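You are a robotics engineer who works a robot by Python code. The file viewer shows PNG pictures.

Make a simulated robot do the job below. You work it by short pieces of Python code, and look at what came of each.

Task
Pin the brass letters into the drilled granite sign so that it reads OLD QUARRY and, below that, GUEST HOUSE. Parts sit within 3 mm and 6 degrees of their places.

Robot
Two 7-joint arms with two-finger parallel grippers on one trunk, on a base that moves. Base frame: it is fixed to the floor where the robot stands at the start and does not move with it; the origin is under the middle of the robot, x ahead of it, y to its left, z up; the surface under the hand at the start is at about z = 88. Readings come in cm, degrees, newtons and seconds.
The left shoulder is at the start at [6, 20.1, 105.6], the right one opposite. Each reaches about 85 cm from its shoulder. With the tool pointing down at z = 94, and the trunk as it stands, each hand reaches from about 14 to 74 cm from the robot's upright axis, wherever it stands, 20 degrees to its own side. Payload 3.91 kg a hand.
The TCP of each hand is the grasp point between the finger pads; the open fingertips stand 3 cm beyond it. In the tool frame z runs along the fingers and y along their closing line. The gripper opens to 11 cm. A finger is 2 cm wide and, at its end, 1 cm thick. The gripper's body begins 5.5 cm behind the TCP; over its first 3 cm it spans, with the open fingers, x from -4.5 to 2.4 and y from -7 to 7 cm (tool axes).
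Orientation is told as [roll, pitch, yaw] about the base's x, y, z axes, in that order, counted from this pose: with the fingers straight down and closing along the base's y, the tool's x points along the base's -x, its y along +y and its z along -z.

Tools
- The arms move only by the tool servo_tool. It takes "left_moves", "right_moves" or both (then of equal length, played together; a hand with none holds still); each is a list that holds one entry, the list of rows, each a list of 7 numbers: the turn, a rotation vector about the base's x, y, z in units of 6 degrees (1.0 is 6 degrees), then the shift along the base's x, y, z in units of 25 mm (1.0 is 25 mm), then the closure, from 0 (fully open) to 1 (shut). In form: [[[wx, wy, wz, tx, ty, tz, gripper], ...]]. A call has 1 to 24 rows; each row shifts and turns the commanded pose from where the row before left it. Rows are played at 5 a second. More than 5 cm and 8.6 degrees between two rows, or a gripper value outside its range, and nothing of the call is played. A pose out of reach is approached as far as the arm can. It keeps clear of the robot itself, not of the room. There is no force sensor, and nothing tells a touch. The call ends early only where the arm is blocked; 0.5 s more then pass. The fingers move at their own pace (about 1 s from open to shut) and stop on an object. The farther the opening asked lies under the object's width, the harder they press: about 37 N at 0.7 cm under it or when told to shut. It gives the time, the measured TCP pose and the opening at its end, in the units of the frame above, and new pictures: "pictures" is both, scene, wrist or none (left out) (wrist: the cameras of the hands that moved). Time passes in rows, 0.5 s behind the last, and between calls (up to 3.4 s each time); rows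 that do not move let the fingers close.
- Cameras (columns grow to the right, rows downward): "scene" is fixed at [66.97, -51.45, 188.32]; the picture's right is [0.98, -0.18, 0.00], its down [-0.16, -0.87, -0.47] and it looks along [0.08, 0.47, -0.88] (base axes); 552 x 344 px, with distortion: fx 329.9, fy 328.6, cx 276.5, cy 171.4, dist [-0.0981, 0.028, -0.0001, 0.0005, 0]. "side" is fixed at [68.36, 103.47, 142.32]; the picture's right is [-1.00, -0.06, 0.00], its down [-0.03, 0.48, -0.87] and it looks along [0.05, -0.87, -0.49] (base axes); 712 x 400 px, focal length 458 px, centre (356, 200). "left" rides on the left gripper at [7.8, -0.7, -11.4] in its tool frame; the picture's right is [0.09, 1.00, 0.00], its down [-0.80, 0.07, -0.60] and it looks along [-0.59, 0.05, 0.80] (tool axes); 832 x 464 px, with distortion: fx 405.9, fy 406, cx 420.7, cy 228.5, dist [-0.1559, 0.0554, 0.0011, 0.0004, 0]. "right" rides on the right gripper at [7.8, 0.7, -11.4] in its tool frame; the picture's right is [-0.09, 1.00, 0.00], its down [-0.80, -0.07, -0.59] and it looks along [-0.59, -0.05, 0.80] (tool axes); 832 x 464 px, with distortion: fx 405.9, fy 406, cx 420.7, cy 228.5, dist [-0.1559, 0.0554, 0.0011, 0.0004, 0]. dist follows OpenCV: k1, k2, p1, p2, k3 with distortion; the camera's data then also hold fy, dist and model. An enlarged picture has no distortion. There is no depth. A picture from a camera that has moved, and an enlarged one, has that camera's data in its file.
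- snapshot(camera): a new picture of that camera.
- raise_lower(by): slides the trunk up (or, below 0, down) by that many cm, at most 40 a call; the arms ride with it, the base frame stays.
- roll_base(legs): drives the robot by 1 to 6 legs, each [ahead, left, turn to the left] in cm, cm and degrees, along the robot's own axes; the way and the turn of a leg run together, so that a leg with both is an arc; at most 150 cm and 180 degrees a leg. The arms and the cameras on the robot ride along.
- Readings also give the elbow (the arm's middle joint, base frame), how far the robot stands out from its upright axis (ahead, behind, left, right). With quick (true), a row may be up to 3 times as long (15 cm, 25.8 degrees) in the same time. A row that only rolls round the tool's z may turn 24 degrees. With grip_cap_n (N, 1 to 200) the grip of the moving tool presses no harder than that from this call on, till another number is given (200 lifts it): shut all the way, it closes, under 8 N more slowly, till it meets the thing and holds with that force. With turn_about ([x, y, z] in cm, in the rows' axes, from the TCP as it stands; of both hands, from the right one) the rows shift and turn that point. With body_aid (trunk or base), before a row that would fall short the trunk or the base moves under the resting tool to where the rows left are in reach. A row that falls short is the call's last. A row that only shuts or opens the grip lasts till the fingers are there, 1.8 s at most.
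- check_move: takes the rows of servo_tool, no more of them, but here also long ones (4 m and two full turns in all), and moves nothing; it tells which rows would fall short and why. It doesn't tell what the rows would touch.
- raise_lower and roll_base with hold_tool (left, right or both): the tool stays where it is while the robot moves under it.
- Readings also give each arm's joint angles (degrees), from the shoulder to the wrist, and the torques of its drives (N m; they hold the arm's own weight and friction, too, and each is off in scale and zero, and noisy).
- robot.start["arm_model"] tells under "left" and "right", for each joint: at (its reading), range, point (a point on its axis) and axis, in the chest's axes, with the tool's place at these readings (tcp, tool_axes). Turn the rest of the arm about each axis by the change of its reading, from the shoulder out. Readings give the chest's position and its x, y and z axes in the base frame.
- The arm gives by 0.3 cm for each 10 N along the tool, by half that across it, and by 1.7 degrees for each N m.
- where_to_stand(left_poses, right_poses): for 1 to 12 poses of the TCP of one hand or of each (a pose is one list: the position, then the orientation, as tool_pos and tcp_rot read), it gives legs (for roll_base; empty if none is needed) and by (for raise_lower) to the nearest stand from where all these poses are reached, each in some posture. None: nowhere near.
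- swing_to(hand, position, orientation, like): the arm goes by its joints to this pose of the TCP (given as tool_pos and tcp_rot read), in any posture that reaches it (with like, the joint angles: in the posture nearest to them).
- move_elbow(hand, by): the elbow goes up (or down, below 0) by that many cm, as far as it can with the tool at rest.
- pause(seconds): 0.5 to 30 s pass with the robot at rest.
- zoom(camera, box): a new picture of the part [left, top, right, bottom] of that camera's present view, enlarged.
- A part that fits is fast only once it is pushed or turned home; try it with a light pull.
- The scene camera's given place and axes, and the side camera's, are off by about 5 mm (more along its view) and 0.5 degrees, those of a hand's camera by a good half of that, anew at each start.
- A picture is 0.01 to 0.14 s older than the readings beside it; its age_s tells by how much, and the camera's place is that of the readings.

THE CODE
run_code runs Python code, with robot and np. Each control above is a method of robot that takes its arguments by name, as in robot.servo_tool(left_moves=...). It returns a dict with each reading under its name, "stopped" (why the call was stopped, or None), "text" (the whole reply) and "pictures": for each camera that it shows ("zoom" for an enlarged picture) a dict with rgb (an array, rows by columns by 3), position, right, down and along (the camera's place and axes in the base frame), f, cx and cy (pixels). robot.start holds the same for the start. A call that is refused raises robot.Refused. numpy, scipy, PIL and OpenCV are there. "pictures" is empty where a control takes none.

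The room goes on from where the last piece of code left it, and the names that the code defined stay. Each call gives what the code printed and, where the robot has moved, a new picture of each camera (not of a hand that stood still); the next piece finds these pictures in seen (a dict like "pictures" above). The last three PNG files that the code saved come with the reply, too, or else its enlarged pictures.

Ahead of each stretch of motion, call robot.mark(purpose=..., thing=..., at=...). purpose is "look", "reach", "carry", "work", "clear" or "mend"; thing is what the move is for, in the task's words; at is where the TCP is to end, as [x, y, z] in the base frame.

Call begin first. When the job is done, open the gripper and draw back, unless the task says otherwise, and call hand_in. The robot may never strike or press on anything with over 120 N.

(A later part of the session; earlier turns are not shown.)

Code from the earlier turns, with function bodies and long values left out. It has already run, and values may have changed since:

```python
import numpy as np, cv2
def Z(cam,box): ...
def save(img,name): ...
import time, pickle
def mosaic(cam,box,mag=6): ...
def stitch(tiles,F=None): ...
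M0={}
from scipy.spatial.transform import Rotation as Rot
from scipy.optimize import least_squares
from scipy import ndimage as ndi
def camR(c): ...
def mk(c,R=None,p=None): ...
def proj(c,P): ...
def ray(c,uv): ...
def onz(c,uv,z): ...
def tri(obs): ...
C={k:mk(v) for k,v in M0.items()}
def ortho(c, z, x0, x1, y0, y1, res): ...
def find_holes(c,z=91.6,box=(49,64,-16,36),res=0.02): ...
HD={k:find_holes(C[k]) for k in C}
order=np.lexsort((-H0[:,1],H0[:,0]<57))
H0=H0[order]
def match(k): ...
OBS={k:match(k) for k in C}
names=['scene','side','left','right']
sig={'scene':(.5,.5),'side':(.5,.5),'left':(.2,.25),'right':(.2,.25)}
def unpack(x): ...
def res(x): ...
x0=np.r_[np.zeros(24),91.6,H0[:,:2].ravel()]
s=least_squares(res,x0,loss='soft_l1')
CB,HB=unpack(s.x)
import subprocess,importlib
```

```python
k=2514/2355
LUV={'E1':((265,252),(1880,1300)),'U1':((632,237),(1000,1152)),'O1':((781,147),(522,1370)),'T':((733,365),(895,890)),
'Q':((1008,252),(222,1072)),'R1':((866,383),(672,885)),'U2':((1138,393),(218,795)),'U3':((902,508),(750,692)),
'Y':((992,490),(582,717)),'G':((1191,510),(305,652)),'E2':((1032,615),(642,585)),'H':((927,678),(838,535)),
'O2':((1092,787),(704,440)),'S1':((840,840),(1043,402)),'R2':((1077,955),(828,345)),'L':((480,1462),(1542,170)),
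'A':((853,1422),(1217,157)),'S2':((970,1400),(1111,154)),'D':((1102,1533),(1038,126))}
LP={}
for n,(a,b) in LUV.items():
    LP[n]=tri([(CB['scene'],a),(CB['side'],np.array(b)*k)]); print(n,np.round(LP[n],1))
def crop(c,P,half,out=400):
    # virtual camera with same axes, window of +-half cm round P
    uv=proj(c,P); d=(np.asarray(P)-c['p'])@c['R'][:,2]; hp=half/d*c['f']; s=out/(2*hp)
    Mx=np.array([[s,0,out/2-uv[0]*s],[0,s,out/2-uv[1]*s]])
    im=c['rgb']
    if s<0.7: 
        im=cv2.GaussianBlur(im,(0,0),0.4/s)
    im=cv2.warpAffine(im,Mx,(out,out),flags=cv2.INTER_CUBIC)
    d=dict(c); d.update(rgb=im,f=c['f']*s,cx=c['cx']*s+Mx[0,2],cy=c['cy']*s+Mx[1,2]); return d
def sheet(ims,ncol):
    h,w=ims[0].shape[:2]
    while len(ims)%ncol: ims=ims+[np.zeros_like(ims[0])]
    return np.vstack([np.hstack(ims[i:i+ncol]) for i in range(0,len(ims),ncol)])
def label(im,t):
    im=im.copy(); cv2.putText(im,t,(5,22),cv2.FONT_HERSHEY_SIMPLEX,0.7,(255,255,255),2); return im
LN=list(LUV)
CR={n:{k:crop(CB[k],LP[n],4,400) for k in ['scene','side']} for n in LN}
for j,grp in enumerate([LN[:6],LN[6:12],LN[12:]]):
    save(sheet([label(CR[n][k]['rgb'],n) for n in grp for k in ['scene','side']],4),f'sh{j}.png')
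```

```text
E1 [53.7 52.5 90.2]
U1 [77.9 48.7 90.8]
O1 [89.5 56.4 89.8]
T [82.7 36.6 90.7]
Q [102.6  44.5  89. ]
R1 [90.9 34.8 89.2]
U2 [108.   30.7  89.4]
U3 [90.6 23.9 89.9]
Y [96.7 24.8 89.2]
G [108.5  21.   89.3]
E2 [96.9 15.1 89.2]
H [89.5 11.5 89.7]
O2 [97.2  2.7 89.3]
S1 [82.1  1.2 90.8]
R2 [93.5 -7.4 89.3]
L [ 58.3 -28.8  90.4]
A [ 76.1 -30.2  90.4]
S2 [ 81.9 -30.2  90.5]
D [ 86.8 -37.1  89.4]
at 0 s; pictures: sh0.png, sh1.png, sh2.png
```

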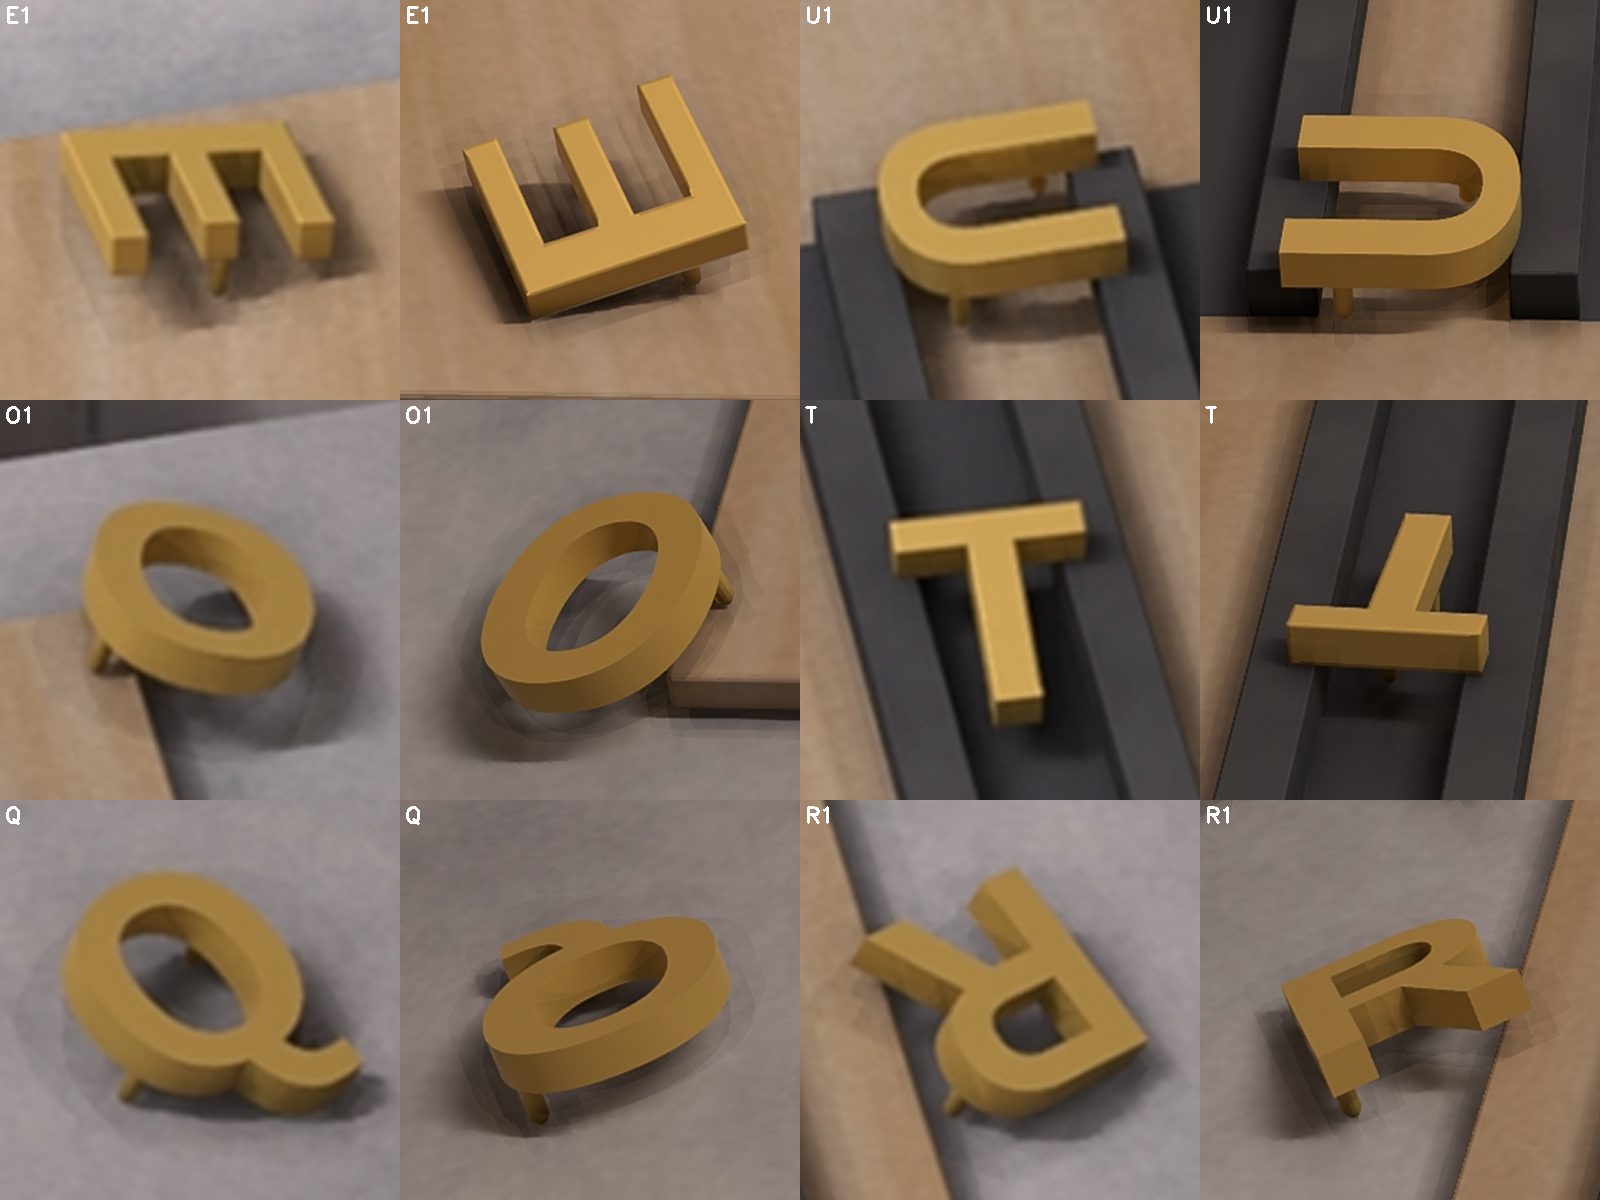

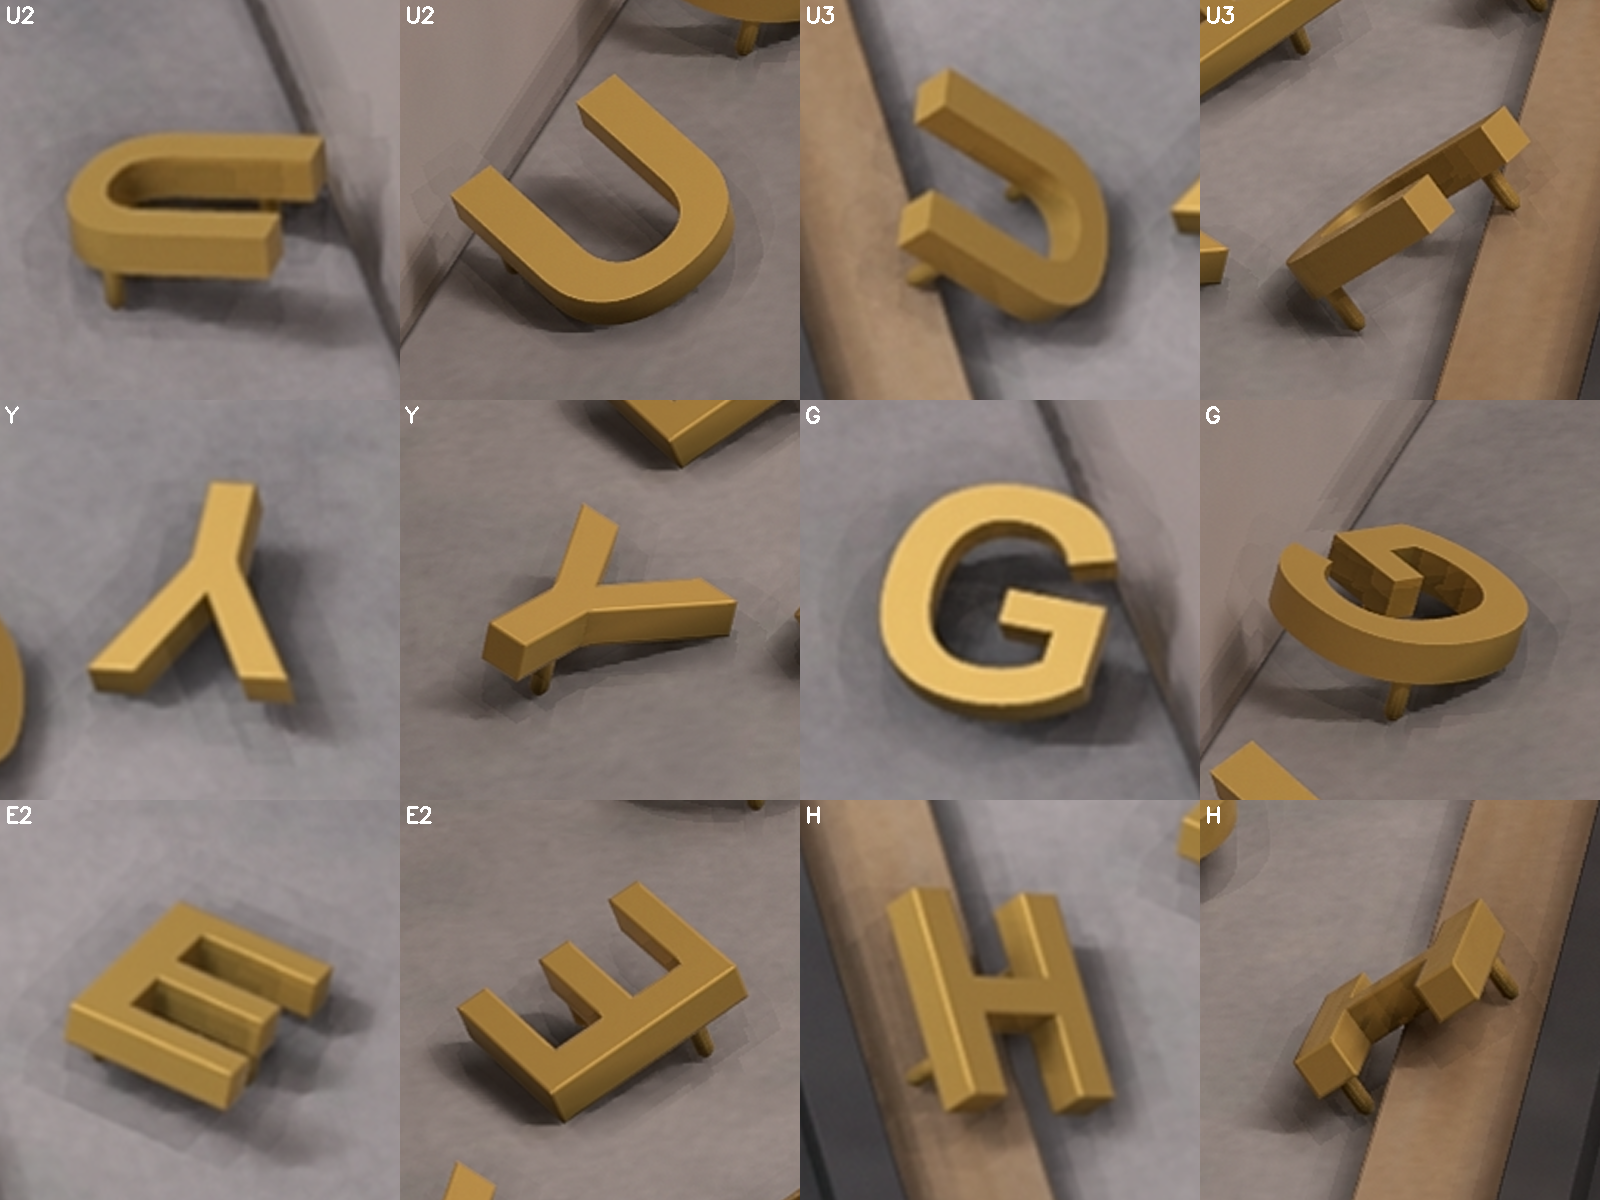

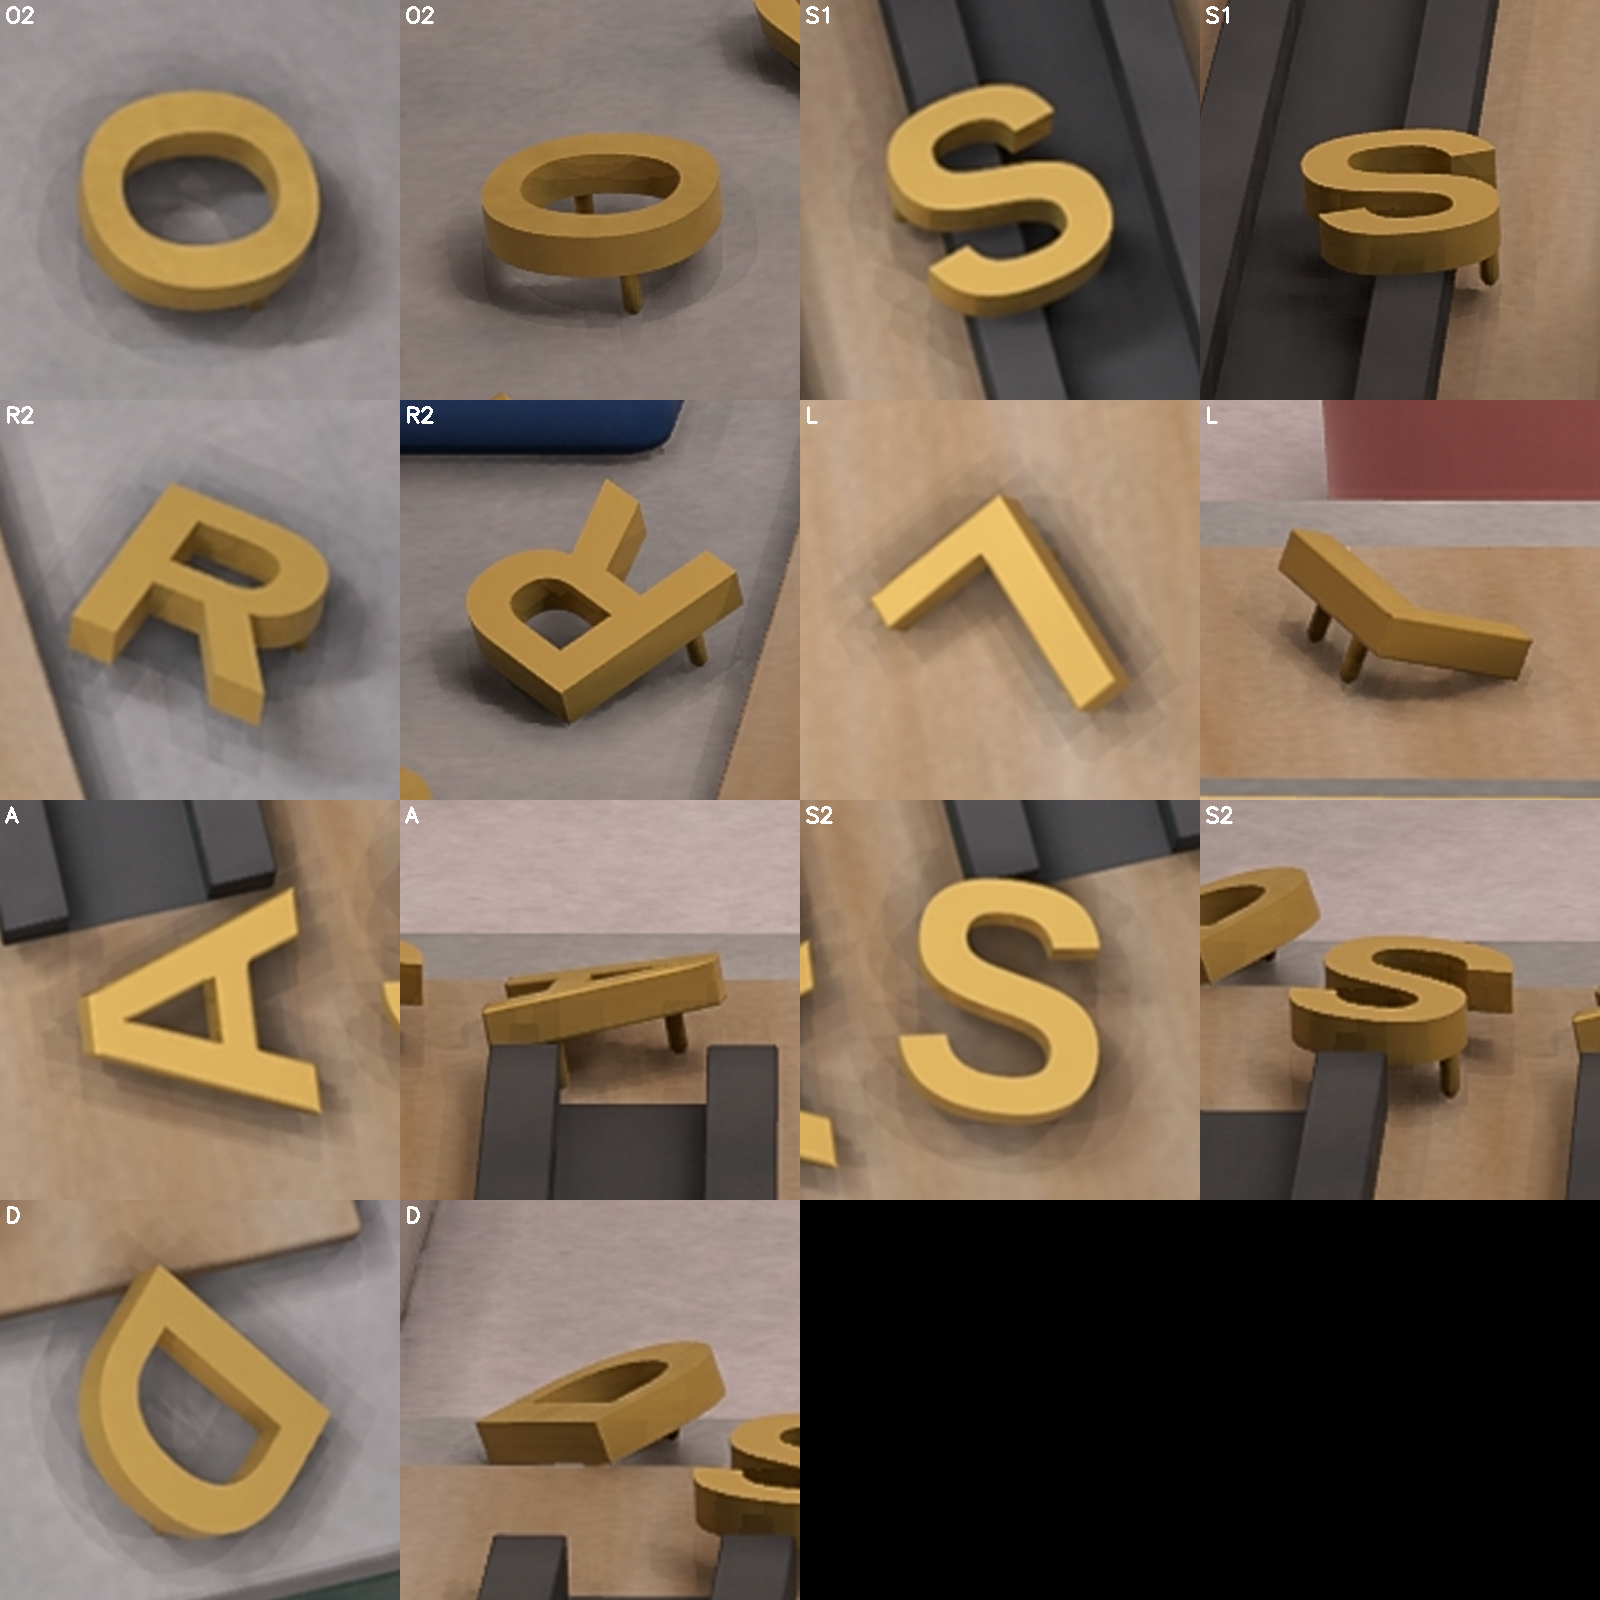

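```python
import re
PATH={
'A':"M1133 0l-125 360h-537l-125 -360h-295l514 1409h348l512 -1409h-292zM739 1192l-6 -22q-10 -36 -24 -82t-172 -506h405l-139 405l-43 136z",
'D':"M1393 715q0 -218 -85.5 -380.5t-242 -248.5t-358.5 -86h-570v1409h510q356 0 551 -179.5t195 -514.5zM1096 715q0 227 -118 346.5t-337 119.5h-209v-953h250q190 0 302 131t112 356z",
'E':"M137 0v1409h1108v-228h-813v-354h752v-228h-752v-371h854v-228h-1149z",
'G':"M806 211q115 0 223 33.5t167 85.5v195h-344v218h614v-518q-112 -115 -291.5 -180t-376.5 -65q-344 0 -529 190.5t-185 540.5q0 348 186 533.5t535 185.5q496 0 631 -367l-272 -82q-44 107 -138 162t-221 55q-208 0 -316 -126t-108 -361q0 -239 111.5 -369.5t312.5 -130.5z",
'H':"M1046 0v604h-614v-604h-295v1409h295v-561h614v561h295v-1409h-295z",
'L':"M137 0v1409h295v-1181h756v-228h-1051z",
'O':"M1507 711q0 -220 -87 -387t-249 -255.5t-378 -88.5q-332 0 -520.5 195.5t-188.5 535.5q0 339 188 529t523 190t523.5 -192t188.5 -527zM1206 711q0 228 -108 357.5t-303 129.5q-198 0 -306 -128.5t-108 -358.5q0 -232 110.5 -365.5t301.5 -133.5q198 0 305.5 130t107.5 369z",
'Q':"M1507 711q0 -281 -141 -469.5t-392 -237.5q35 -99 98.5 -142.5t177.5 -43.5q61 0 123 10l-2 -202q-130 -29 -249 -29q-167 0 -278 91.5t-168 301.5q-282 27 -437 217.5t-155 503.5q0 339 188 529t523 190t523.5 -192t188.5 -527zM1206 711q0 228 -108 357.5t-303 129.5q-198 0 -306 -128.5t-108 -358.5q0 -232 110.5 -365.5t301.5 -133.5q198 0 305.5 130t107.5 369z",
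'R':"M1105 0l-327 535h-346v-535h-295v1409h704q252 0 389 -108.5t137 -311.5q0 -148 -84 -255.5t-227 -141.5l381 -592h-332zM1070 977q0 203 -260 203h-378v-416h386q124 0 188 56t64 157z",
'S':"M1286 406q0 -207 -153.5 -316.5t-450.5 -109.5q-271 0 -425 96t-198 291l285 47q29 -112 113 -162.5t233 -50.5q309 0 309 188q0 60 -35.5 99t-100 65t-247.5 63q-158 37 -220 59.5t-112 53t-85 73.5t-54.5 101t-19.5 133q0 191 143.5 292.5t417.5 101.5q262 0 393.5 -82t169.5 -271l-286 -39q-22 91 -89.5 137t-193.5 46q-268 0 -268 -168q0 -55 28.5 -90t84.5 -59.5t227 -61.5q203 -43 290.5 -79.5t138.5 -85t78 -116t27 -155.5z",
'T':"M773 1181v-1181h-295v1181h-455v228h1206v-228h-456z",
'U':"M723 -20q-291 0 -445.5 142t-154.5 406v881h295v-858q0 -167 79.5 -253.5t233.5 -86.5q158 0 243 90.5t85 259.5v848h295v-865q0 -268 -165.5 -416t-465.5 -148z",
'Y':"M831 578v-578h-294v578l-502 831h309l338 -596l342 596h309z"}
def parse(p):
    cs=[];cur=None
    for cmd,arg in re.findall(r'([Mlhvqtz])([^Mlhvqtz]*)',p):
        a=[float(v) for v in arg.split()]
        if cmd=='M': cur=np.array(a);pts=[cur];ctl=None
        elif cmd in 'lhv':
            cur=cur+np.array(a if cmd=='l' else [a[0],0] if cmd=='h' else [0,a[0]]);pts.append(cur);ctl=None
        elif cmd in 'qt':
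            if cmd=='q': c=cur+a[:2];e=cur+a[2:]
            else: c=2*cur-ctl if ctl is not None else cur;e=cur+a
            for t in np.linspace(0,1,9)[1:]: pts.append((1-t)**2*cur+2*t*(1-t)*c+t*t*e)
            cur=e;ctl=c
        else:
            if np.allclose(pts[0],pts[-1]): pts.pop()
            cs.append(np.array(pts))
    return cs
class Glyph:
    def __init__(s,ch,cap=4.5,th=0.8,sx=1.0):
        s.ch=ch;s.th=th;cs=parse(PATH[ch]);al=np.vstack(cs)
        s.c0=np.array([(al[:,0].min()+al[:,0].max())/2,704.5])
        s.cs=[(c-s.c0)*cap/1409*np.array([sx,1]) for c in cs]
        s.pins=None; s.build()
    def build(s):
        s.res=0.01; N=800
        m=np.zeros((N,N),np.uint8)
        cv2.fillPoly(m,[np.round((c/s.res+N/2)*16).astype(np.int32) for c in s.cs],1,shift=4)
        s.sdf=((ndi.distance_transform_edt(m==0)-ndi.distance_transform_edt(m==1))*s.res).astype(np.float32)
        P=[];Nn=[];CD=[]
        for c in s.cs:
            d=np.roll(c,-1,0)-c;L=np.linalg.norm(d,axis=1);cum=np.r_[0,np.cumsum(L)]
            u=d/L[:,None]; turn=np.degrees(np.arccos(np.clip((u*np.roll(u,1,0)).sum(1),-1,1)))
            cor=c[turn>25]
            t=np.linspace(0,cum[-1],int(cum[-1]/0.07),endpoint=False)+0.02
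            i=np.searchsorted(cum,t,'right')-1; p=c[i]+u[i]*(t-cum[i])[:,None]; n=np.c_[u[i,1],-u[i,0]]
            if np.mean(s.sd(p+0.05*n)>0)<0.5: n=-n
            P.append(p);Nn.append(n)
            CD.append(np.linalg.norm(p[:,None]-cor[None],axis=2).min(1) if len(cor) else np.full(len(p),9.))
        s.P=np.vstack(P);s.N=np.vstack(Nn);s.CD=np.concatenate(CD)
    def sd(s,p):
        i=np.clip(np.round(p/s.res+400).astype(int),0,799); return s.sdf[i[...,1],i[...,0]]
    def blocked(s,X,cam,eps=0.012):
        # X in letter frame (z=0 front face); is the ray to cam blocked by the body?
        d=cam-X; z0=np.maximum(X[:,2],-s.th)
        zz=z0[:,None]*(1-np.linspace(0.0,1,14))[None]
        t=(zz-X[:,2:3])/d[:,2:3]
        q=X[:,None,:2]+d[:,None,:2]*t[...,None]
        return (s.sd(q)<-eps).any(1)
GL={ch:Glyph(ch) for ch in PATH}
def brass(im):
    im=im.astype(np.float32)+1
    return (im[...,1]-im[...,2])/(im[...,0]+im[...,1])*2   # ~0.5 brass, ~0.25 wood, ~0 grey
save(sheet([np.clip(brass(CR[n][k]['rgb'])*400,0,255).astype(np.uint8)[::2,::2] for n in LN for k in ['scene','side']],8),'b.png')
```

```text
at 0 s; pictures: b.png
```

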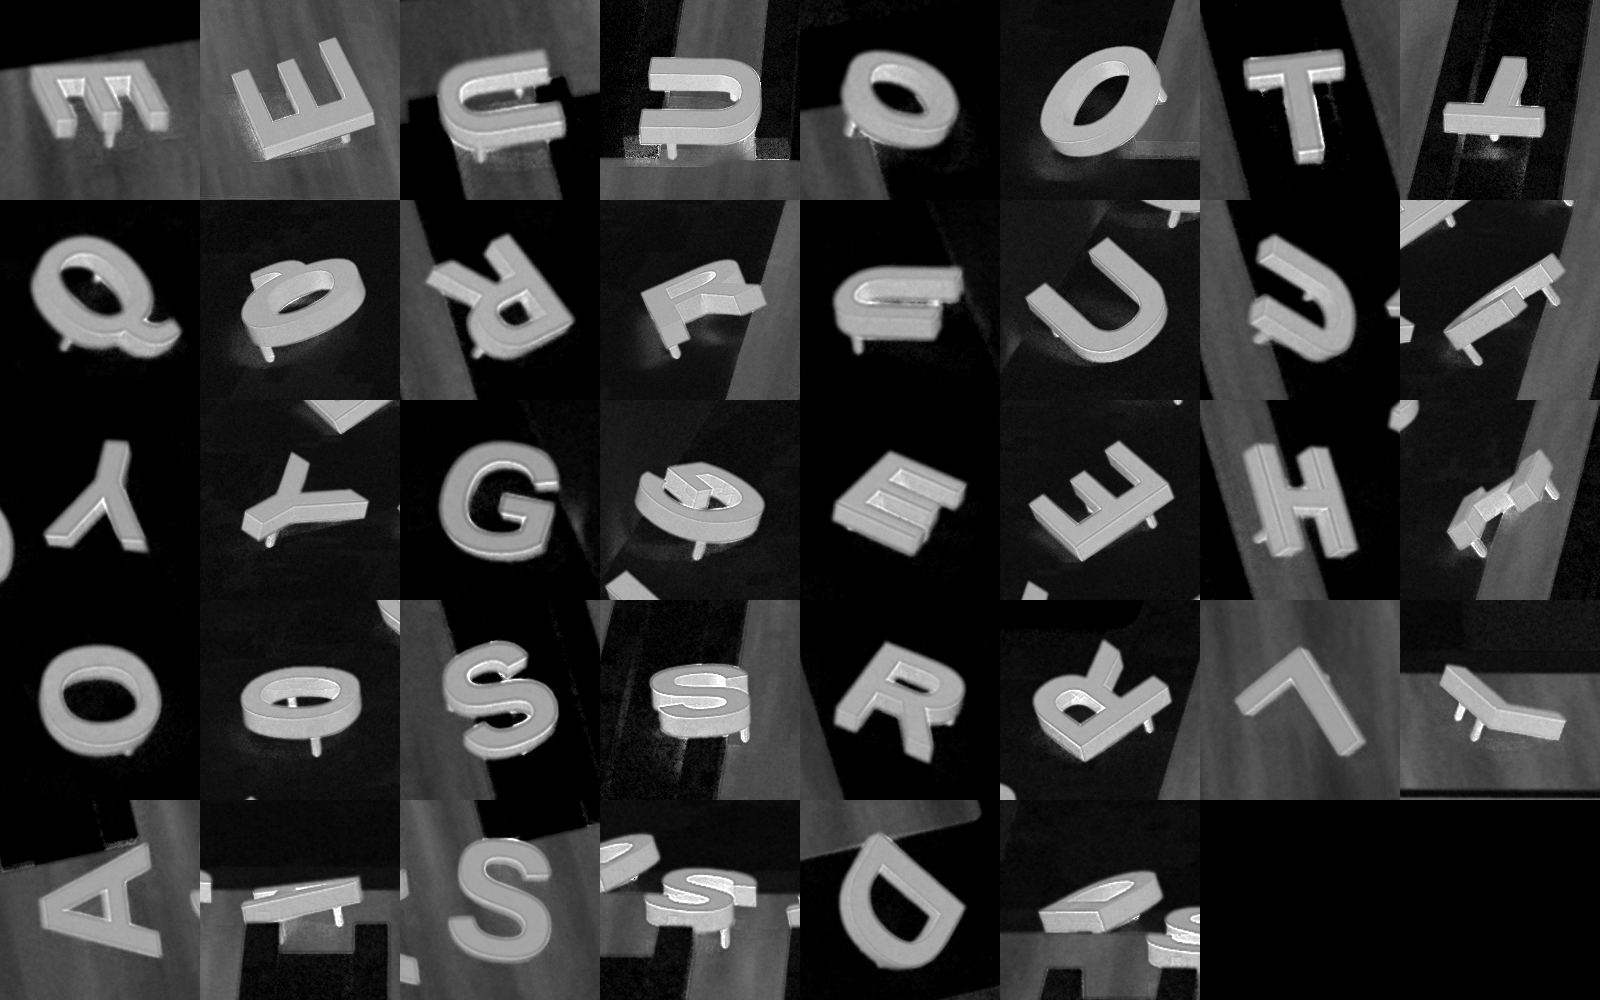

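```python
from scipy.optimize import minimize
def TT(R,p):
    T=np.eye(4);T[:3,:3]=R;T[:3,3]=p;return T
def ap(T,X): return np.asarray(X,float)@T[:3,:3].T+T[:3,3]
inv=np.linalg.inv
def rv(v): return Rot.from_rotvec(np.radians(v)).as_matrix()
def sil(g,T,c,shape,nl=6):
    m=np.zeros(shape,np.uint8)
    for z in np.linspace(0,-g.th,nl):
        cv2.fillPoly(m,[np.round(proj(c,ap(T,np.c_[q,np.full(len(q),z)]))*16).astype(np.int32) for q in g.cs],1,shift=4)
    return m
def segm(c,thr=0.33):
    m=brass(cv2.GaussianBlur(c['rgb'],(0,0),1))>thr
    m=ndi.binary_opening(m,iterations=1)
    lab,n=ndi.label(m); h,w=m.shape
    cnt=np.bincount(lab[h//4:3*h//4,w//4:3*w//4].ravel());cnt[0]=0
    return lab==cnt.argmax()
def rough(n,views,P0):
    g=GL[n[0]]; ms=[segm(c) for c in views]
    def mkT(x): return TT(rv([x[0],x[1],0])@rv([0,0,x[2]]),P0+np.array(x[3:6])*0.05)
    def cost(x):
        T=mkT(x); e=0
        for c,m in zip(views,ms):
            s=sil(g,T,c,m.shape)>0; e+=(s^m).sum()/(s|m).sum()
        return e
    cand=[]
    for yaw in range(0,360,15):
        for tx,ty in [(0,0)]+[(a*np.cos(b),a*np.sin(b)) for a in (18,33) for b in np.arange(8)*np.pi/4]:
            x=[tx,ty,yaw,0,0,6]; cand.append((cost(x),x))
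    cand.sort(key=lambda a:a[0]); out=[];used=[]
    for e,x in cand:
        if any(abs((x[2]-u+180)%360-180)<25 for u in used): continue
        used.append(x[2])
        r=minimize(cost,x,method='Nelder-Mead',options=dict(initial_simplex=np.vstack([x,x+np.eye(6)*7]),maxfev=350,xatol=.2,fatol=1e-3))
        out.append((r.fun,mkT(r.x),r.x))
        if len(out)>=(4 if n[0] in 'OSHDQG' else 2): break
    out.sort(key=lambda a:a[0]); return out
t0=time.time(); RO={}
for n in LN:
    RO[n]=rough(n,[crop(CB[k],LP[n],4,140) for k in ['scene','side']],LP[n])
    print(n,[(round(e,3),np.round(x[:3]).tolist()) for e,T,x in RO[n]])
print(time.time()-t0)
```

```text
E1 [(np.float64(0.161), [-13.0, 15.0, 283.0]), (np.float64(0.484), [-21.0, 2.0, 284.0])]
U1 [(np.float64(0.207), [0.0, -0.0, 272.0]), (np.float64(0.507), [0.0, -3.0, 93.0])]
O1 [(np.float64(0.163), [-3.0, 16.0, 169.0]), (np.float64(0.175), [-4.0, 17.0, 335.0]), (np.float64(0.179), [-3.0, 17.0, 3.0]), (np.float64(0.214), [-2.0, 17.0, 198.0])]
T [(np.float64(0.133), [6.0, 2.0, -1.0]), (np.float64(0.841), [2.0, 27.0, 221.0])]
Q [(np.float64(0.17), [7.0, 13.0, 29.0]), (np.float64(0.175), [8.0, 13.0, 29.0]), (np.float64(0.523), [8.0, 15.0, 210.0]), (np.float64(0.547), [6.0, 12.0, 162.0])]
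R1 [(np.float64(0.156), [9.0, 17.0, 210.0]), (np.float64(0.682), [5.0, 21.0, 121.0])]
U2 [(np.float64(0.213), [-26.0, -5.0, 233.0]), (np.float64(0.675), [-25.0, -8.0, 69.0])]
U3 [(np.float64(0.308), [14.0, 36.0, 71.0]), (np.float64(0.357), [14.0, 36.0, 79.0])]
Y [(np.float64(0.255), [-3.0, -21.0, 154.0]), (np.float64(0.777), [6.0, -12.0, 289.0])]
G [(np.float64(0.226), [11.0, -22.0, 324.0]), (np.float64(0.232), [11.0, -21.0, 329.0]), (np.float64(0.36), [14.0, -19.0, -26.0]), (np.float64(0.505), [11.0, -19.0, 158.0])]
E2 [(np.float64(0.174), [-17.0, 9.0, 314.0]), (np.float64(0.563), [-15.0, 11.0, 136.0])]
H [(np.float64(0.234), [8.0, 33.0, 185.0]), (np.float64(0.244), [7.0, 33.0, 5.0]), (np.float64(0.712), [7.0, 35.0, 100.0]), (np.float64(0.715), [8.0, 34.0, 280.0])]
O2 [(np.float64(0.188), [0.0, 0.0, 90.0]), (np.float64(0.191), [0.0, 0.0, 270.0]), (np.float64(0.212), [1.0, 0.0, 66.0]), (np.float64(0.213), [0.0, 0.0, 246.0])]
S1 [(np.float64(0.125), [-1.0, -1.0, 373.0]), (np.float64(0.128), [-1.0, 1.0, 13.0]), (np.float64(0.241), [-0.0, -1.0, 193.0]), (np.float64(0.241), [-0.0, 1.0, 193.0])]
R2 [(np.float64(0.161), [-21.0, 3.0, 316.0]), (np.float64(0.715), [-15.0, 9.0, 242.0])]
L [(np.float64(0.176), [3.0, -16.0, 205.0]), (np.float64(0.177), [4.0, -16.0, 205.0])]
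A [(np.float64(0.236), [12.0, 14.0, 89.0]), (np.float64(0.707), [13.0, 9.0, 319.0])]
S2 [(np.float64(0.168), [1.0, 0.0, 342.0]), (np.float64(0.171), [1.0, -0.0, 341.0]), (np.float64(0.303), [1.0, 0.0, 162.0]), (np.float64(0.304), [-0.0, -1.0, 159.0])]
D [(np.float64(0.146), [6.0, 19.0, 222.0]), (np.float64(0.462), [4.0, 19.0, 111.0]), (np.float64(0.495), [5.0, 20.0, 53.0]), (np.float64(0.512), [4.0, 20.0, 80.0])]
34.74329590797424
at 0 s; pictures: none, as the robot has not moved
```

```python
PIN_L=1.0; PIN_R=0.17
def model_pts(g,T,c,pins=True,sub=1):
    cam=ap(inv(T),c['p'])
    P,N,CD=g.P[::sub],g.N[::sub],g.CD[::sub]
    ok=CD>0.08
    P,N=P[ok],N[ok]; n=len(P)
    N3=np.c_[N,np.zeros(n)]; Tn=np.c_[-N[:,1],N[:,0],np.zeros(n)]
    top=np.c_[P,np.zeros(n)]; bot=np.c_[P,np.full(n,-g.th)]
    v=cam-top; v/=np.linalg.norm(v,axis=1)[:,None]; fc=(v*N3).sum(1)
    vis=(fc>0.1)&~g.blocked(bot+N3*0.02,cam)
    kt=(fc<0.0)|(fc>0.12)
    X=[top[kt],bot[vis]];Tt=[Tn[kt],Tn[vis]];Out=[N3[kt],N3[vis]+[0,0,-1.]]
    typ=[np.where(fc[kt]>0,1,0),np.full(vis.sum(),2)]
    if pins and g.pins is not None:
        for j,q in enumerate(g.pins):
            v=cam-np.r_[q,-g.th-0.5]; v/=np.linalg.norm(v); sdv=np.cross([0,0,1.],v); sdv/=np.linalg.norm(sdv); dn=np.cross(sdv,v); dn*=-np.sign(dn[2])
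            zz=np.arange(-g.th-0.05,-g.th-PIN_L+PIN_R,-0.05)
            xs=[];ts=[];os_=[]
            for sg in (-1,1):
                for z in zz: xs.append(np.r_[q,z]+sg*PIN_R*sdv);ts.append([0,0,1.]);os_.append(sg*sdv)
            for a in np.linspace(-70,70,9):
                a=np.radians(a);o=np.cos(a)*dn+np.sin(a)*sdv
                xs.append(np.r_[q,-g.th-PIN_L+PIN_R]+PIN_R*o);ts.append(-np.sin(a)*dn+np.cos(a)*sdv);os_.append(o)
            xs,ts,os_=map(np.array,(xs,ts,os_))
            k=~g.blocked(xs,cam,eps=-0.05)
            X.append(xs[k]);Tt.append(ts[k]);Out.append(os_[k]);typ.append(np.full(k.sum(),3+j))
    X,Tt,Out,typ=np.vstack(X),np.vstack(Tt),np.vstack(Out),np.concatenate(typ)
    u=proj(c,ap(T,X)); t=proj(c,ap(T,X+0.01*Tt))-u; tl=np.linalg.norm(t,axis=1); t/=tl[:,None]
    nn=np.c_[t[:,1],-t[:,0]]; o=proj(c,ap(T,X+0.01*Out))-u; nn*=np.sign((o*nn).sum(1))[:,None]
    return X,u,nn,typ
def prep(c,sig=1.0):
    if 'sm' not in c: c['sm']=cv2.GaussianBlur(c['rgb'].astype(np.float32),(0,0),sig)
    return c
def search(c,u,nn,typ,w,pxcm):
    st=max(0.5,w/20); offs=np.arange(-w-3*st,w+3*st+1e-6,st)
    tt=np.c_[-nn[:,1],nn[:,0]]; pr=0
    for a in (-0.025*pxcm,0,0.025*pxcm):
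        q=(u[:,None]+offs[None,:,None]*nn[:,None]+a*tt[:,None]).astype(np.float32)
        pr=pr+cv2.remap(c['sm'],q[...,0],q[...,1],cv2.INTER_LINEAR,borderMode=cv2.BORDER_REPLICATE)/3
    gr=np.gradient(pr,axis=1)/st; mag=np.linalg.norm(gr,axis=2)
    b=brass(pr); kk=max(1,int(round(max(2.5,0.05*pxcm)/st)))
    ii=np.arange(len(offs)); bin_=b[:,np.clip(ii-kk,0,None)]; bout=b[:,np.clip(ii+kk,0,len(offs)-1)]
    pk=np.zeros_like(mag,bool); pk[:,1:-1]=(mag[:,1:-1]>=mag[:,:-2])&(mag[:,1:-1]>mag[:,2:])
    okb=bin_>0.32
    okb&=np.where((typ==1)[:,None],bout>0.32,True)
    okb&=np.where((typ>=2)[:,None],bin_-bout>0.07,True)
    sc=np.minimum(mag,12)*pk*okb*np.exp(-0.5*(offs/(0.7*w))**2)*(1+2*np.clip((bin_-bout)/0.2,0,1)*(typ!=1)[:,None])
    j=np.clip(sc.argmax(1),1,len(offs)-2); r=np.arange(len(u))
    a,b_,c_=mag[r,j-1],mag[r,j],mag[r,j+1]
    d=offs[j]+st*np.clip(0.5*(a-c_)/np.minimum(a-2*b_+c_,-1e-6),-.5,.5)
    wt=np.clip((b_-0.8)/4,0,1)*(sc.max(1)>0)
    if 'mask' in c:
        q=np.round(u).astype(int); h,wd=c['mask'].shape
        wt*=~c['mask'][np.clip(q[:,1],0,h-1),np.clip(q[:,0],0,wd-1)]
    h,wd=c['sm'].shape[:2]; wt*=(u[:,0]>3)&(u[:,1]>3)&(u[:,0]<wd-4)&(u[:,1]<h-4)
    return d,wt
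def refine(g,T,views,ws=(0.3,0.2,0.15,0.1,0.08,0.06),shape=False,pins=True,prior=None,freepins=False,info=False):
    sh=np.zeros(3); dp=np.zeros(4); T=T.copy()
    def deform(X,typ,sh,dp):
        Y=X.copy(); Y[:,0]*=1+sh[0];Y[:,1]*=1+sh[1];Y[:,2]-=np.where(typ>=2,sh[2],0)
        for j in (0,1): Y[typ==3+j,:2]+=dp[2*j:2*j+2]
        return Y
    for w in ws:
        data=[]
        for c in views:
            prep(c); pxcm=c['f']/((T[:3,3]-c['p'])@c['R'][:,2])
            X,u,nn,typ=model_pts(g,T,c,pins)
            u=proj(c,ap(T,deform(X,typ,sh,dp)))
            d,wt=search(c,u,nn,typ,w*pxcm,pxcm); k=wt>0
            data.append((c,X[k],u[k]+d[k,None]*nn[k],nn[k],typ[k],np.sqrt(wt[k])*c.get('w',1.),pxcm,len(k)))
        def upd(x): return T@TT(rv(x[3:6]*20),x[:3])
        def f(x):
            T2=upd(x); s2=sh+x[6:9] if shape else sh; d2=dp+x[9:13] if freepins else dp
            r=[((proj(c,ap(T2,deform(X,typ,s2,d2)))-tg)*nn).sum(1)/px*wt for c,X,tg,nn,typ,wt,px,_ in data]
            r.append(x[6:]*0.02)
            if prior is not None: r.append(prior(T2))
            return np.concatenate(r)
        s=least_squares(f,np.zeros(13),loss='cauchy',f_scale=max(w/5,0.012),max_nfev=12,diff_step=None)
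        T=upd(s.x)
        if shape: sh=sh+s.x[6:9]
        if freepins: dp=dp+s.x[9:13]
    st=[]
    for c,X,tg,nn,typ,wt,px,n in data:
        e=((proj(c,ap(T,deform(X,typ,sh,dp)))-tg)*nn).sum(1)/px
        st.append((round(float((np.abs(e)<0.03).sum()/n),2),round(float(np.median(np.abs(e))*10),3) if len(e) else None,int((typ==3).sum()),int((typ==4).sum())))
    return T,sh,dp,st
def draw(g,T,c,pins=True):
    im=c['rgb'].copy(); X,u,nn,typ=model_pts(g,T,c,pins)
    for p,t in zip(u,typ): cv2.circle(im,tuple(np.round(p*16).astype(int).tolist()),14,[(255,0,0),(0,0,255),(0,255,0),(0,255,255),(255,0,255)][t],-1,cv2.LINE_AA,4)
    return im
LT={}
for n in LN:
    vs=[crop(CB[k],LP[n],4,300) for k in ['scene','side']]
    rs=[refine(GL[n[0]],T,vs,shape=True,ws=(.4,.3,.3,.2,.15,.1,.08)) for e,T,x in RO[n][:(2 if n[0] in 'OH' else 1)]]
    for T,sh,dp,st in rs: print(n,np.round(4.5*(1+sh[:2]),3),round(0.8+sh[2],3),st)
    LT[n]=rs[0][0]
```

```text
E1 [4.507 4.497] 0.845 [(0.72, 0.129, 0, 0), (0.7, 0.064, 0, 0)]
U1 [4.507 4.508] 0.896 [(0.9, 0.06, 0, 0), (0.93, 0.039, 0, 0)]
O1 [4.494 4.496] 0.901 [(0.71, 0.083, 0, 0), (0.94, 0.057, 0, 0)]
O1 [4.497 4.496] 0.9 [(0.69, 0.077, 0, 0), (0.94, 0.026, 0, 0)]
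T [4.528 4.533] 0.834 [(0.9, 0.114, 0, 0), (0.87, 0.065, 0, 0)]
Q [4.491 4.504] 0.901 [(0.78, 0.062, 0, 0), (0.89, 0.036, 0, 0)]
R1 [4.518 4.508] 0.895 [(0.88, 0.075, 0, 0), (0.95, 0.037, 0, 0)]
U2 [4.504 4.504] 0.909 [(0.66, 0.073, 0, 0), (0.9, 0.042, 0, 0)]
U3 [4.455 4.557] 0.896 [(0.92, 0.04, 0, 0), (0.37, 0.289, 0, 0)]
Y [4.478 4.489] 0.846 [(0.8, 0.065, 0, 0), (0.86, 0.094, 0, 0)]
G [4.504 4.511] 0.895 [(0.72, 0.103, 0, 0), (0.93, 0.046, 0, 0)]
E2 [4.499 4.493] 0.848 [(0.79, 0.145, 0, 0), (0.87, 0.101, 0, 0)]
H [4.557 4.532] 0.812 [(0.75, 0.149, 0, 0), (0.63, 0.111, 0, 0)]
H [4.587 4.393] 0.818 [(0.61, 0.162, 0, 0), (0.55, 0.133, 0, 0)]
O2 [4.504 4.491] 0.896 [(0.89, 0.06, 0, 0), (0.94, 0.042, 0, 0)]
O2 [4.502 4.491] 0.896 [(0.89, 0.08, 0, 0), (0.94, 0.05, 0, 0)]
S1 [4.514 4.507] 0.899 [(0.94, 0.074, 0, 0), (0.95, 0.056, 0, 0)]
R2 [4.507 4.508] 0.896 [(0.91, 0.048, 0, 0), (0.97, 0.038, 0, 0)]
L [4.431 4.495] 0.883 [(0.96, 0.114, 0, 0), (0.86, 0.133, 0, 0)]
A [4.561 4.492] 0.845 [(0.75, 0.071, 0, 0), (0.58, 0.123, 0, 0)]
S2 [4.508 4.502] 0.89 [(0.98, 0.069, 0, 0), (0.89, 0.077, 0, 0)]
D [4.506 4.514] 0.903 [(0.95, 0.041, 0, 0), (0.92, 0.055, 0, 0)]
at 0 s; pictures: none, as the robot has not moved
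```

```python
# sign frame: u along the reading direction, v up, origin at hole mean
Pm=HB.mean(0)
TEXT='OLDQUARRYGUESTHOUSE'
# direction from equal letters in a row
dirs=[HB[14]-HB[12],HB[15]-HB[13],HB[32]-HB[20],HB[33]-HB[21],HB[36]-HB[22],HB[37]-HB[23],HB[34]-HB[24],HB[35]-HB[25]]
print([round(np.degrees(np.arctan2(d[0],-d[1])),3) for d in dirs])
eu=np.sum(dirs[2:],0);eu/=np.linalg.norm(eu); ev=np.cross([0,0,1],eu)
TS=TT(np.c_[eu,ev,[0,0,1]],Pm)
HS=ap(inv(TS),HB)
for i,ch in enumerate(TEXT): print(ch,np.round(HS[2*i,:2],3),np.round(HS[2*i+1,:2],3),np.round(HS[2*i+1,:2]-HS[2*i,:2],3))
for ch in PATH:
    GL[ch]=Glyph(ch,4.5,0.9); g=GL[ch]
    i=TEXT.index(ch); d=HS[2*i+1,:2]-HS[2*i,:2]
    U,V=np.meshgrid(np.arange(-2.5,2.5,.02),np.arange(-2.5,2.5,.02)); Q=np.stack([U,V],-1)
    s=np.maximum(g.sd(Q),g.sd(Q+d))+0.02*np.abs(Q[...,1]+d[1]/2)
    j=np.unravel_index(s.argmin(),s.shape); g.pins=np.array([Q[j],Q[j]+d]); print(ch,np.round(g.pins,2).tolist(),g.sd(g.pins))
```

```text
[np.float64(1.781), np.float64(1.894), np.float64(1.909), np.float64(1.904), np.float64(1.905), np.float64(1.906), np.float64(1.902), np.float64(1.901)]
O [-22.12    3.057] [-18.516   5.059] [3.604 2.003]
L [-17.065   2.957] [-16.664   5.158] [0.402 2.2  ]
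D [-12.982   2.958] [-9.778  5.059] [3.204 2.101]
Q [-5.994  3.058] [-2.389  5.059] [3.604 2.001]
U [-0.948  5.16 ] [2.355 2.958] [ 3.304 -2.202]
A [4.919 5.162] [7.023 2.96 ] [ 2.104 -2.202]
R [8.791 2.961] [12.095  5.161] [3.303 2.201]
R [13.662  2.95 ] [16.948  5.16 ] [3.286 2.21 ]
Y [19.303  5.161] [20.504  2.959] [ 1.201 -2.202]
G [-23.674  -2.449] [-20.069  -4.648] [ 3.605 -2.2  ]
U [-18.798  -2.448] [-15.494  -4.649] [ 3.304 -2.2  ]
E [-14.092  -4.649] [-11.388  -3.448] [2.705 1.201]
S [-9.588 -2.445] [-6.582 -4.647] [ 3.006 -2.202]
T [-3.699 -4.649] [-3.3   -2.445] [0.399 2.204]
H [ 1.556 -4.65 ] [ 4.762 -2.449] [3.206 2.201]
O [ 6.259 -4.549] [ 9.862 -2.546] [3.603 2.003]
U [11.294 -2.446] [14.597 -4.649] [ 3.303 -2.203]
S [16.131 -2.446] [19.132 -4.649] [ 3.001 -2.202]
E [20.624 -4.649] [23.325 -3.447] [2.701 1.202]
A [[-0.66, 0.78], [1.44, -1.42]] [-0.4031129  -0.42953464]
D [[-1.6, -1.84], [1.6, 0.26]] [-0.42       -0.40792155]
E [[-1.46, 0.68], [1.24, 1.88]] [-0.38 -0.37]
G [[-1.74, 0.84], [1.86, -1.36]] [-0.35693136 -0.36      ]
H [[-1.6, -1.1], [1.61, 1.1]] [-0.33 -0.32]
L [[-1.42, -1.1], [-1.02, 1.1]] [-0.27 -0.29]
O [[-1.78, -1.04], [1.82, 0.96]] [-0.29068884 -0.2915476 ]
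Q [[-1.8, -1.0], [1.8, 1.0]] [-0.29529646 -0.29546574]
R [[-1.76, -1.18], [1.54, 1.02]] [-0.33 -0.32]
S [[-1.4, 1.14], [1.61, -1.06]] [-0.35 -0.35]
T [[-0.08, -0.34], [0.32, 1.86]] [-0.4        -0.38483763]
U [[-1.66, 1.46], [1.64, -0.74]] [-0.32       -0.32015622]
Y [[-1.16, 1.54], [0.04, -0.66]] [-0.41677332 -0.44      ]
at 0 s; pictures: none, as the robot has not moved
```

```python
VC=[4.059,-3.548]
for ch in PATH:
    g=GL[ch]; i=TEXT.index(ch); d=np.round(HS[2*i+1,:2]-HS[2*i,:2],1); v0=round(HS[2*i,1]-VC[i>=9],1)
    us=np.arange(-2.5,2.5,.01); Q=np.c_[us,np.full(len(us),v0)]
    s=np.maximum(g.sd(Q),g.sd(Q+d)); j=np.where(s<s.min()+0.005)[0]; j=j[len(j)//2]
    g.pins=np.array([Q[j],Q[j]+d]); g.bev=0.07 if ch in 'AEHLTY' else 0.0
    print(ch,np.round(g.pins,2).tolist(),g.sd(g.pins))
def model_pts(g,T,c,pins=True,sub=1):
    cam=ap(inv(T),c['p'])
    P,N,CD=g.P[::sub],g.N[::sub],g.CD[::sub]
    ok=CD>0.08+g.bev
    P,N=P[ok],N[ok]; n=len(P); ez=np.array([0,0,1.])
    N3=np.c_[N,np.zeros(n)]; Tn=np.c_[-N[:,1],N[:,0],np.zeros(n)]
    top=np.c_[P,np.zeros(n)]; bot=np.c_[P,np.full(n,-g.th)]
    v=cam-top; v/=np.linalg.norm(v,axis=1)[:,None]; fc=(v*N3).sum(1)
    vis=(fc>0.1)&~g.blocked(bot+N3*0.02,cam)
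    kt=(fc<0.0)|(fc>0.12)
    if g.bev>0:
        r=g.bev; a=np.c_[v[:,2],-fc]; a/=np.linalg.norm(a,axis=1)[:,None]
        o=a[:,:1]*N3+a[:,1:]*ez
        top=np.where((fc<0)[:,None],top-r*N3-r*ez+r*o,top-0.3*r*(N3+ez)); bot=bot-r*N3+r*ez+r*o
    X=[top[kt],bot[vis]];Tt=[Tn[kt],Tn[vis]];Out=[N3[kt],N3[vis]+[0,0,-1.]]
    typ=[np.where(fc[kt]>0,1,0),np.full(vis.sum(),2)]
    if pins and g.pins is not None:
        for j,q in enumerate(g.pins):
            v=cam-np.r_[q,-g.th-0.5]; v/=np.linalg.norm(v); sdv=np.cross([0,0,1.],v); sdv/=np.linalg.norm(sdv); dn=np.cross(sdv,v); dn*=-np.sign(dn[2])
            zz=np.arange(-g.th-0.05,-g.th-PIN_L+PIN_R,-0.05)
            xs=[];ts=[];os_=[]
            for sg in (-1,1):
                for z in zz: xs.append(np.r_[q,z]+sg*PIN_R*sdv);ts.append([0,0,1.]);os_.append(sg*sdv)
            for a in np.linspace(-70,70,9):
                a=np.radians(a);o=np.cos(a)*dn+np.sin(a)*sdv
                xs.append(np.r_[q,-g.th-PIN_L+PIN_R]+PIN_R*o);ts.append(-np.sin(a)*dn+np.cos(a)*sdv);os_.append(o)
            xs,ts,os_=map(np.array,(xs,ts,os_))
            k=~g.blocked(xs,cam,eps=-0.05)
            X.append(xs[k]);Tt.append(ts[k]);Out.append(os_[k]);typ.append(np.full(k.sum(),3+j))
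    X,Tt,Out,typ=np.vstack(X),np.vstack(Tt),np.vstack(Out),np.concatenate(typ)
    u=proj(c,ap(T,X)); t=proj(c,ap(T,X+0.01*Tt))-u; tl=np.linalg.norm(t,axis=1); t/=tl[:,None]
    nn=np.c_[t[:,1],-t[:,0]]; o=proj(c,ap(T,X+0.01*Out))-u; nn*=np.sign((o*nn).sum(1))[:,None]
    return X,u,nn,typ
_search=search
CURG=[None]
def search(c,u,nn,typ,w,pxcm):
    d,wt=_search(c,u,nn,typ,w,pxcm)
    if CURG[0] is not None and CURG[0].bev>0: wt=wt*np.where(typ==1,0.1,1)
    return d,wt
_refine=refine
def refine(g,*a,**k):
    CURG[0]=g; return _refine(g,*a,**k)
for n in LN:
    vs=[crop(CB[k],LP[n],4,300) for k in ['scene','side']]
    best=None
    for tr in range(6):
        T0=LT[n]@TT(rv(np.random.randn(3)*3*(tr>0)),np.random.randn(3)*.1*(tr>0))
        T,sh,dp,st=refine(GL[n[0]],T0,vs,pins=False,ws=(.3,.2,.15,.1,.08,.06))
        q=sum(s[0] for s in st)
        if best is None or q>best[0]: best=(q,T,st)
    LT[n]=best[1]; print(n,best[2])
for j,grp in enumerate([LN[:6],LN[6:12],LN[12:]]):
    save(sheet([label(draw(GL[n[0]],LT[n],CR[n][k]),n) for n in grp for k in ['scene','side']],4),f'sh{j}.png')
```

```text
A [[-0.65, 1.1], [1.45, -1.1]] [-0.30675724 -0.31016126]
D [[-1.7, -1.1], [1.5, 1.0]] [-0.32      -0.3176476]
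E [[-1.51, -1.1], [1.19, 0.1]] [-0.33 -0.3 ]
G [[-1.68, 1.1], [1.92, -1.1]] [-0.31304953 -0.3       ]
H [[-1.6, -1.1], [1.6, 1.1]] [-0.33 -0.33]
L [[-1.41, -1.1], [-1.01, 1.1]] [-0.28 -0.28]
O [[-1.79, -1.0], [1.81, 1.0]] [-0.29732138 -0.28635642]
Q [[-1.8, -1.0], [1.8, 1.0]] [-0.29529646 -0.29546574]
R [[-1.77, -1.1], [1.53, 1.1]] [-0.32       -0.32015622]
S [[-1.4, 1.1], [1.6, -1.1]] [-0.3522783  -0.35355338]
T [[-0.2, -1.1], [0.2, 1.1]] [-0.28 -0.28]
U [[-1.7, 1.1], [1.6, -1.1]] [-0.28       -0.27856776]
Y [[-1.02, 1.1], [0.18, -1.1]] [-0.31064448 -0.3       ]
E1 [(0.51, 0.215, 0, 0), (0.87, 0.082, 0, 0)]
U1 [(0.9, 0.07, 0, 0), (0.94, 0.041, 0, 0)]
O1 [(0.72, 0.077, 0, 0), (0.95, 0.06, 0, 0)]
T [(0.58, 0.071, 0, 0), (0.54, 0.229, 0, 0)]
Q [(0.8, 0.064, 0, 0), (0.9, 0.04, 0, 0)]
R1 [(0.88, 0.08, 0, 0), (0.97, 0.05, 0, 0)]
U2 [(0.67, 0.083, 0, 0), (0.9, 0.041, 0, 0)]
U3 [(0.92, 0.047, 0, 0), (0.54, 0.045, 0, 0)]
Y [(0.81, 0.07, 0, 0), (0.72, 0.134, 0, 0)]
G [(0.76, 0.117, 0, 0), (0.94, 0.05, 0, 0)]
E2 [(0.55, 0.249, 0, 0), (0.85, 0.106, 0, 0)]
H [(0.61, 0.228, 0, 0), (0.64, 0.169, 0, 0)]
O2 [(0.89, 0.055, 0, 0), (0.95, 0.047, 0, 0)]
S1 [(0.94, 0.084, 0, 0), (0.95, 0.058, 0, 0)]
R2 [(0.91, 0.056, 0, 0), (0.97, 0.046, 0, 0)]
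L [(0.98, 0.07, 0, 0), (0.81, 0.142, 0, 0)]
A [(0.99, 0.079, 0, 0), (0.69, 0.141, 0, 0)]
S2 [(0.98, 0.067, 0, 0), (0.9, 0.079, 0, 0)]
D [(0.95, 0.047, 0, 0), (0.93, 0.049, 0, 0)]
at 0 s; pictures: sh0.png, sh1.png, sh2.png
```

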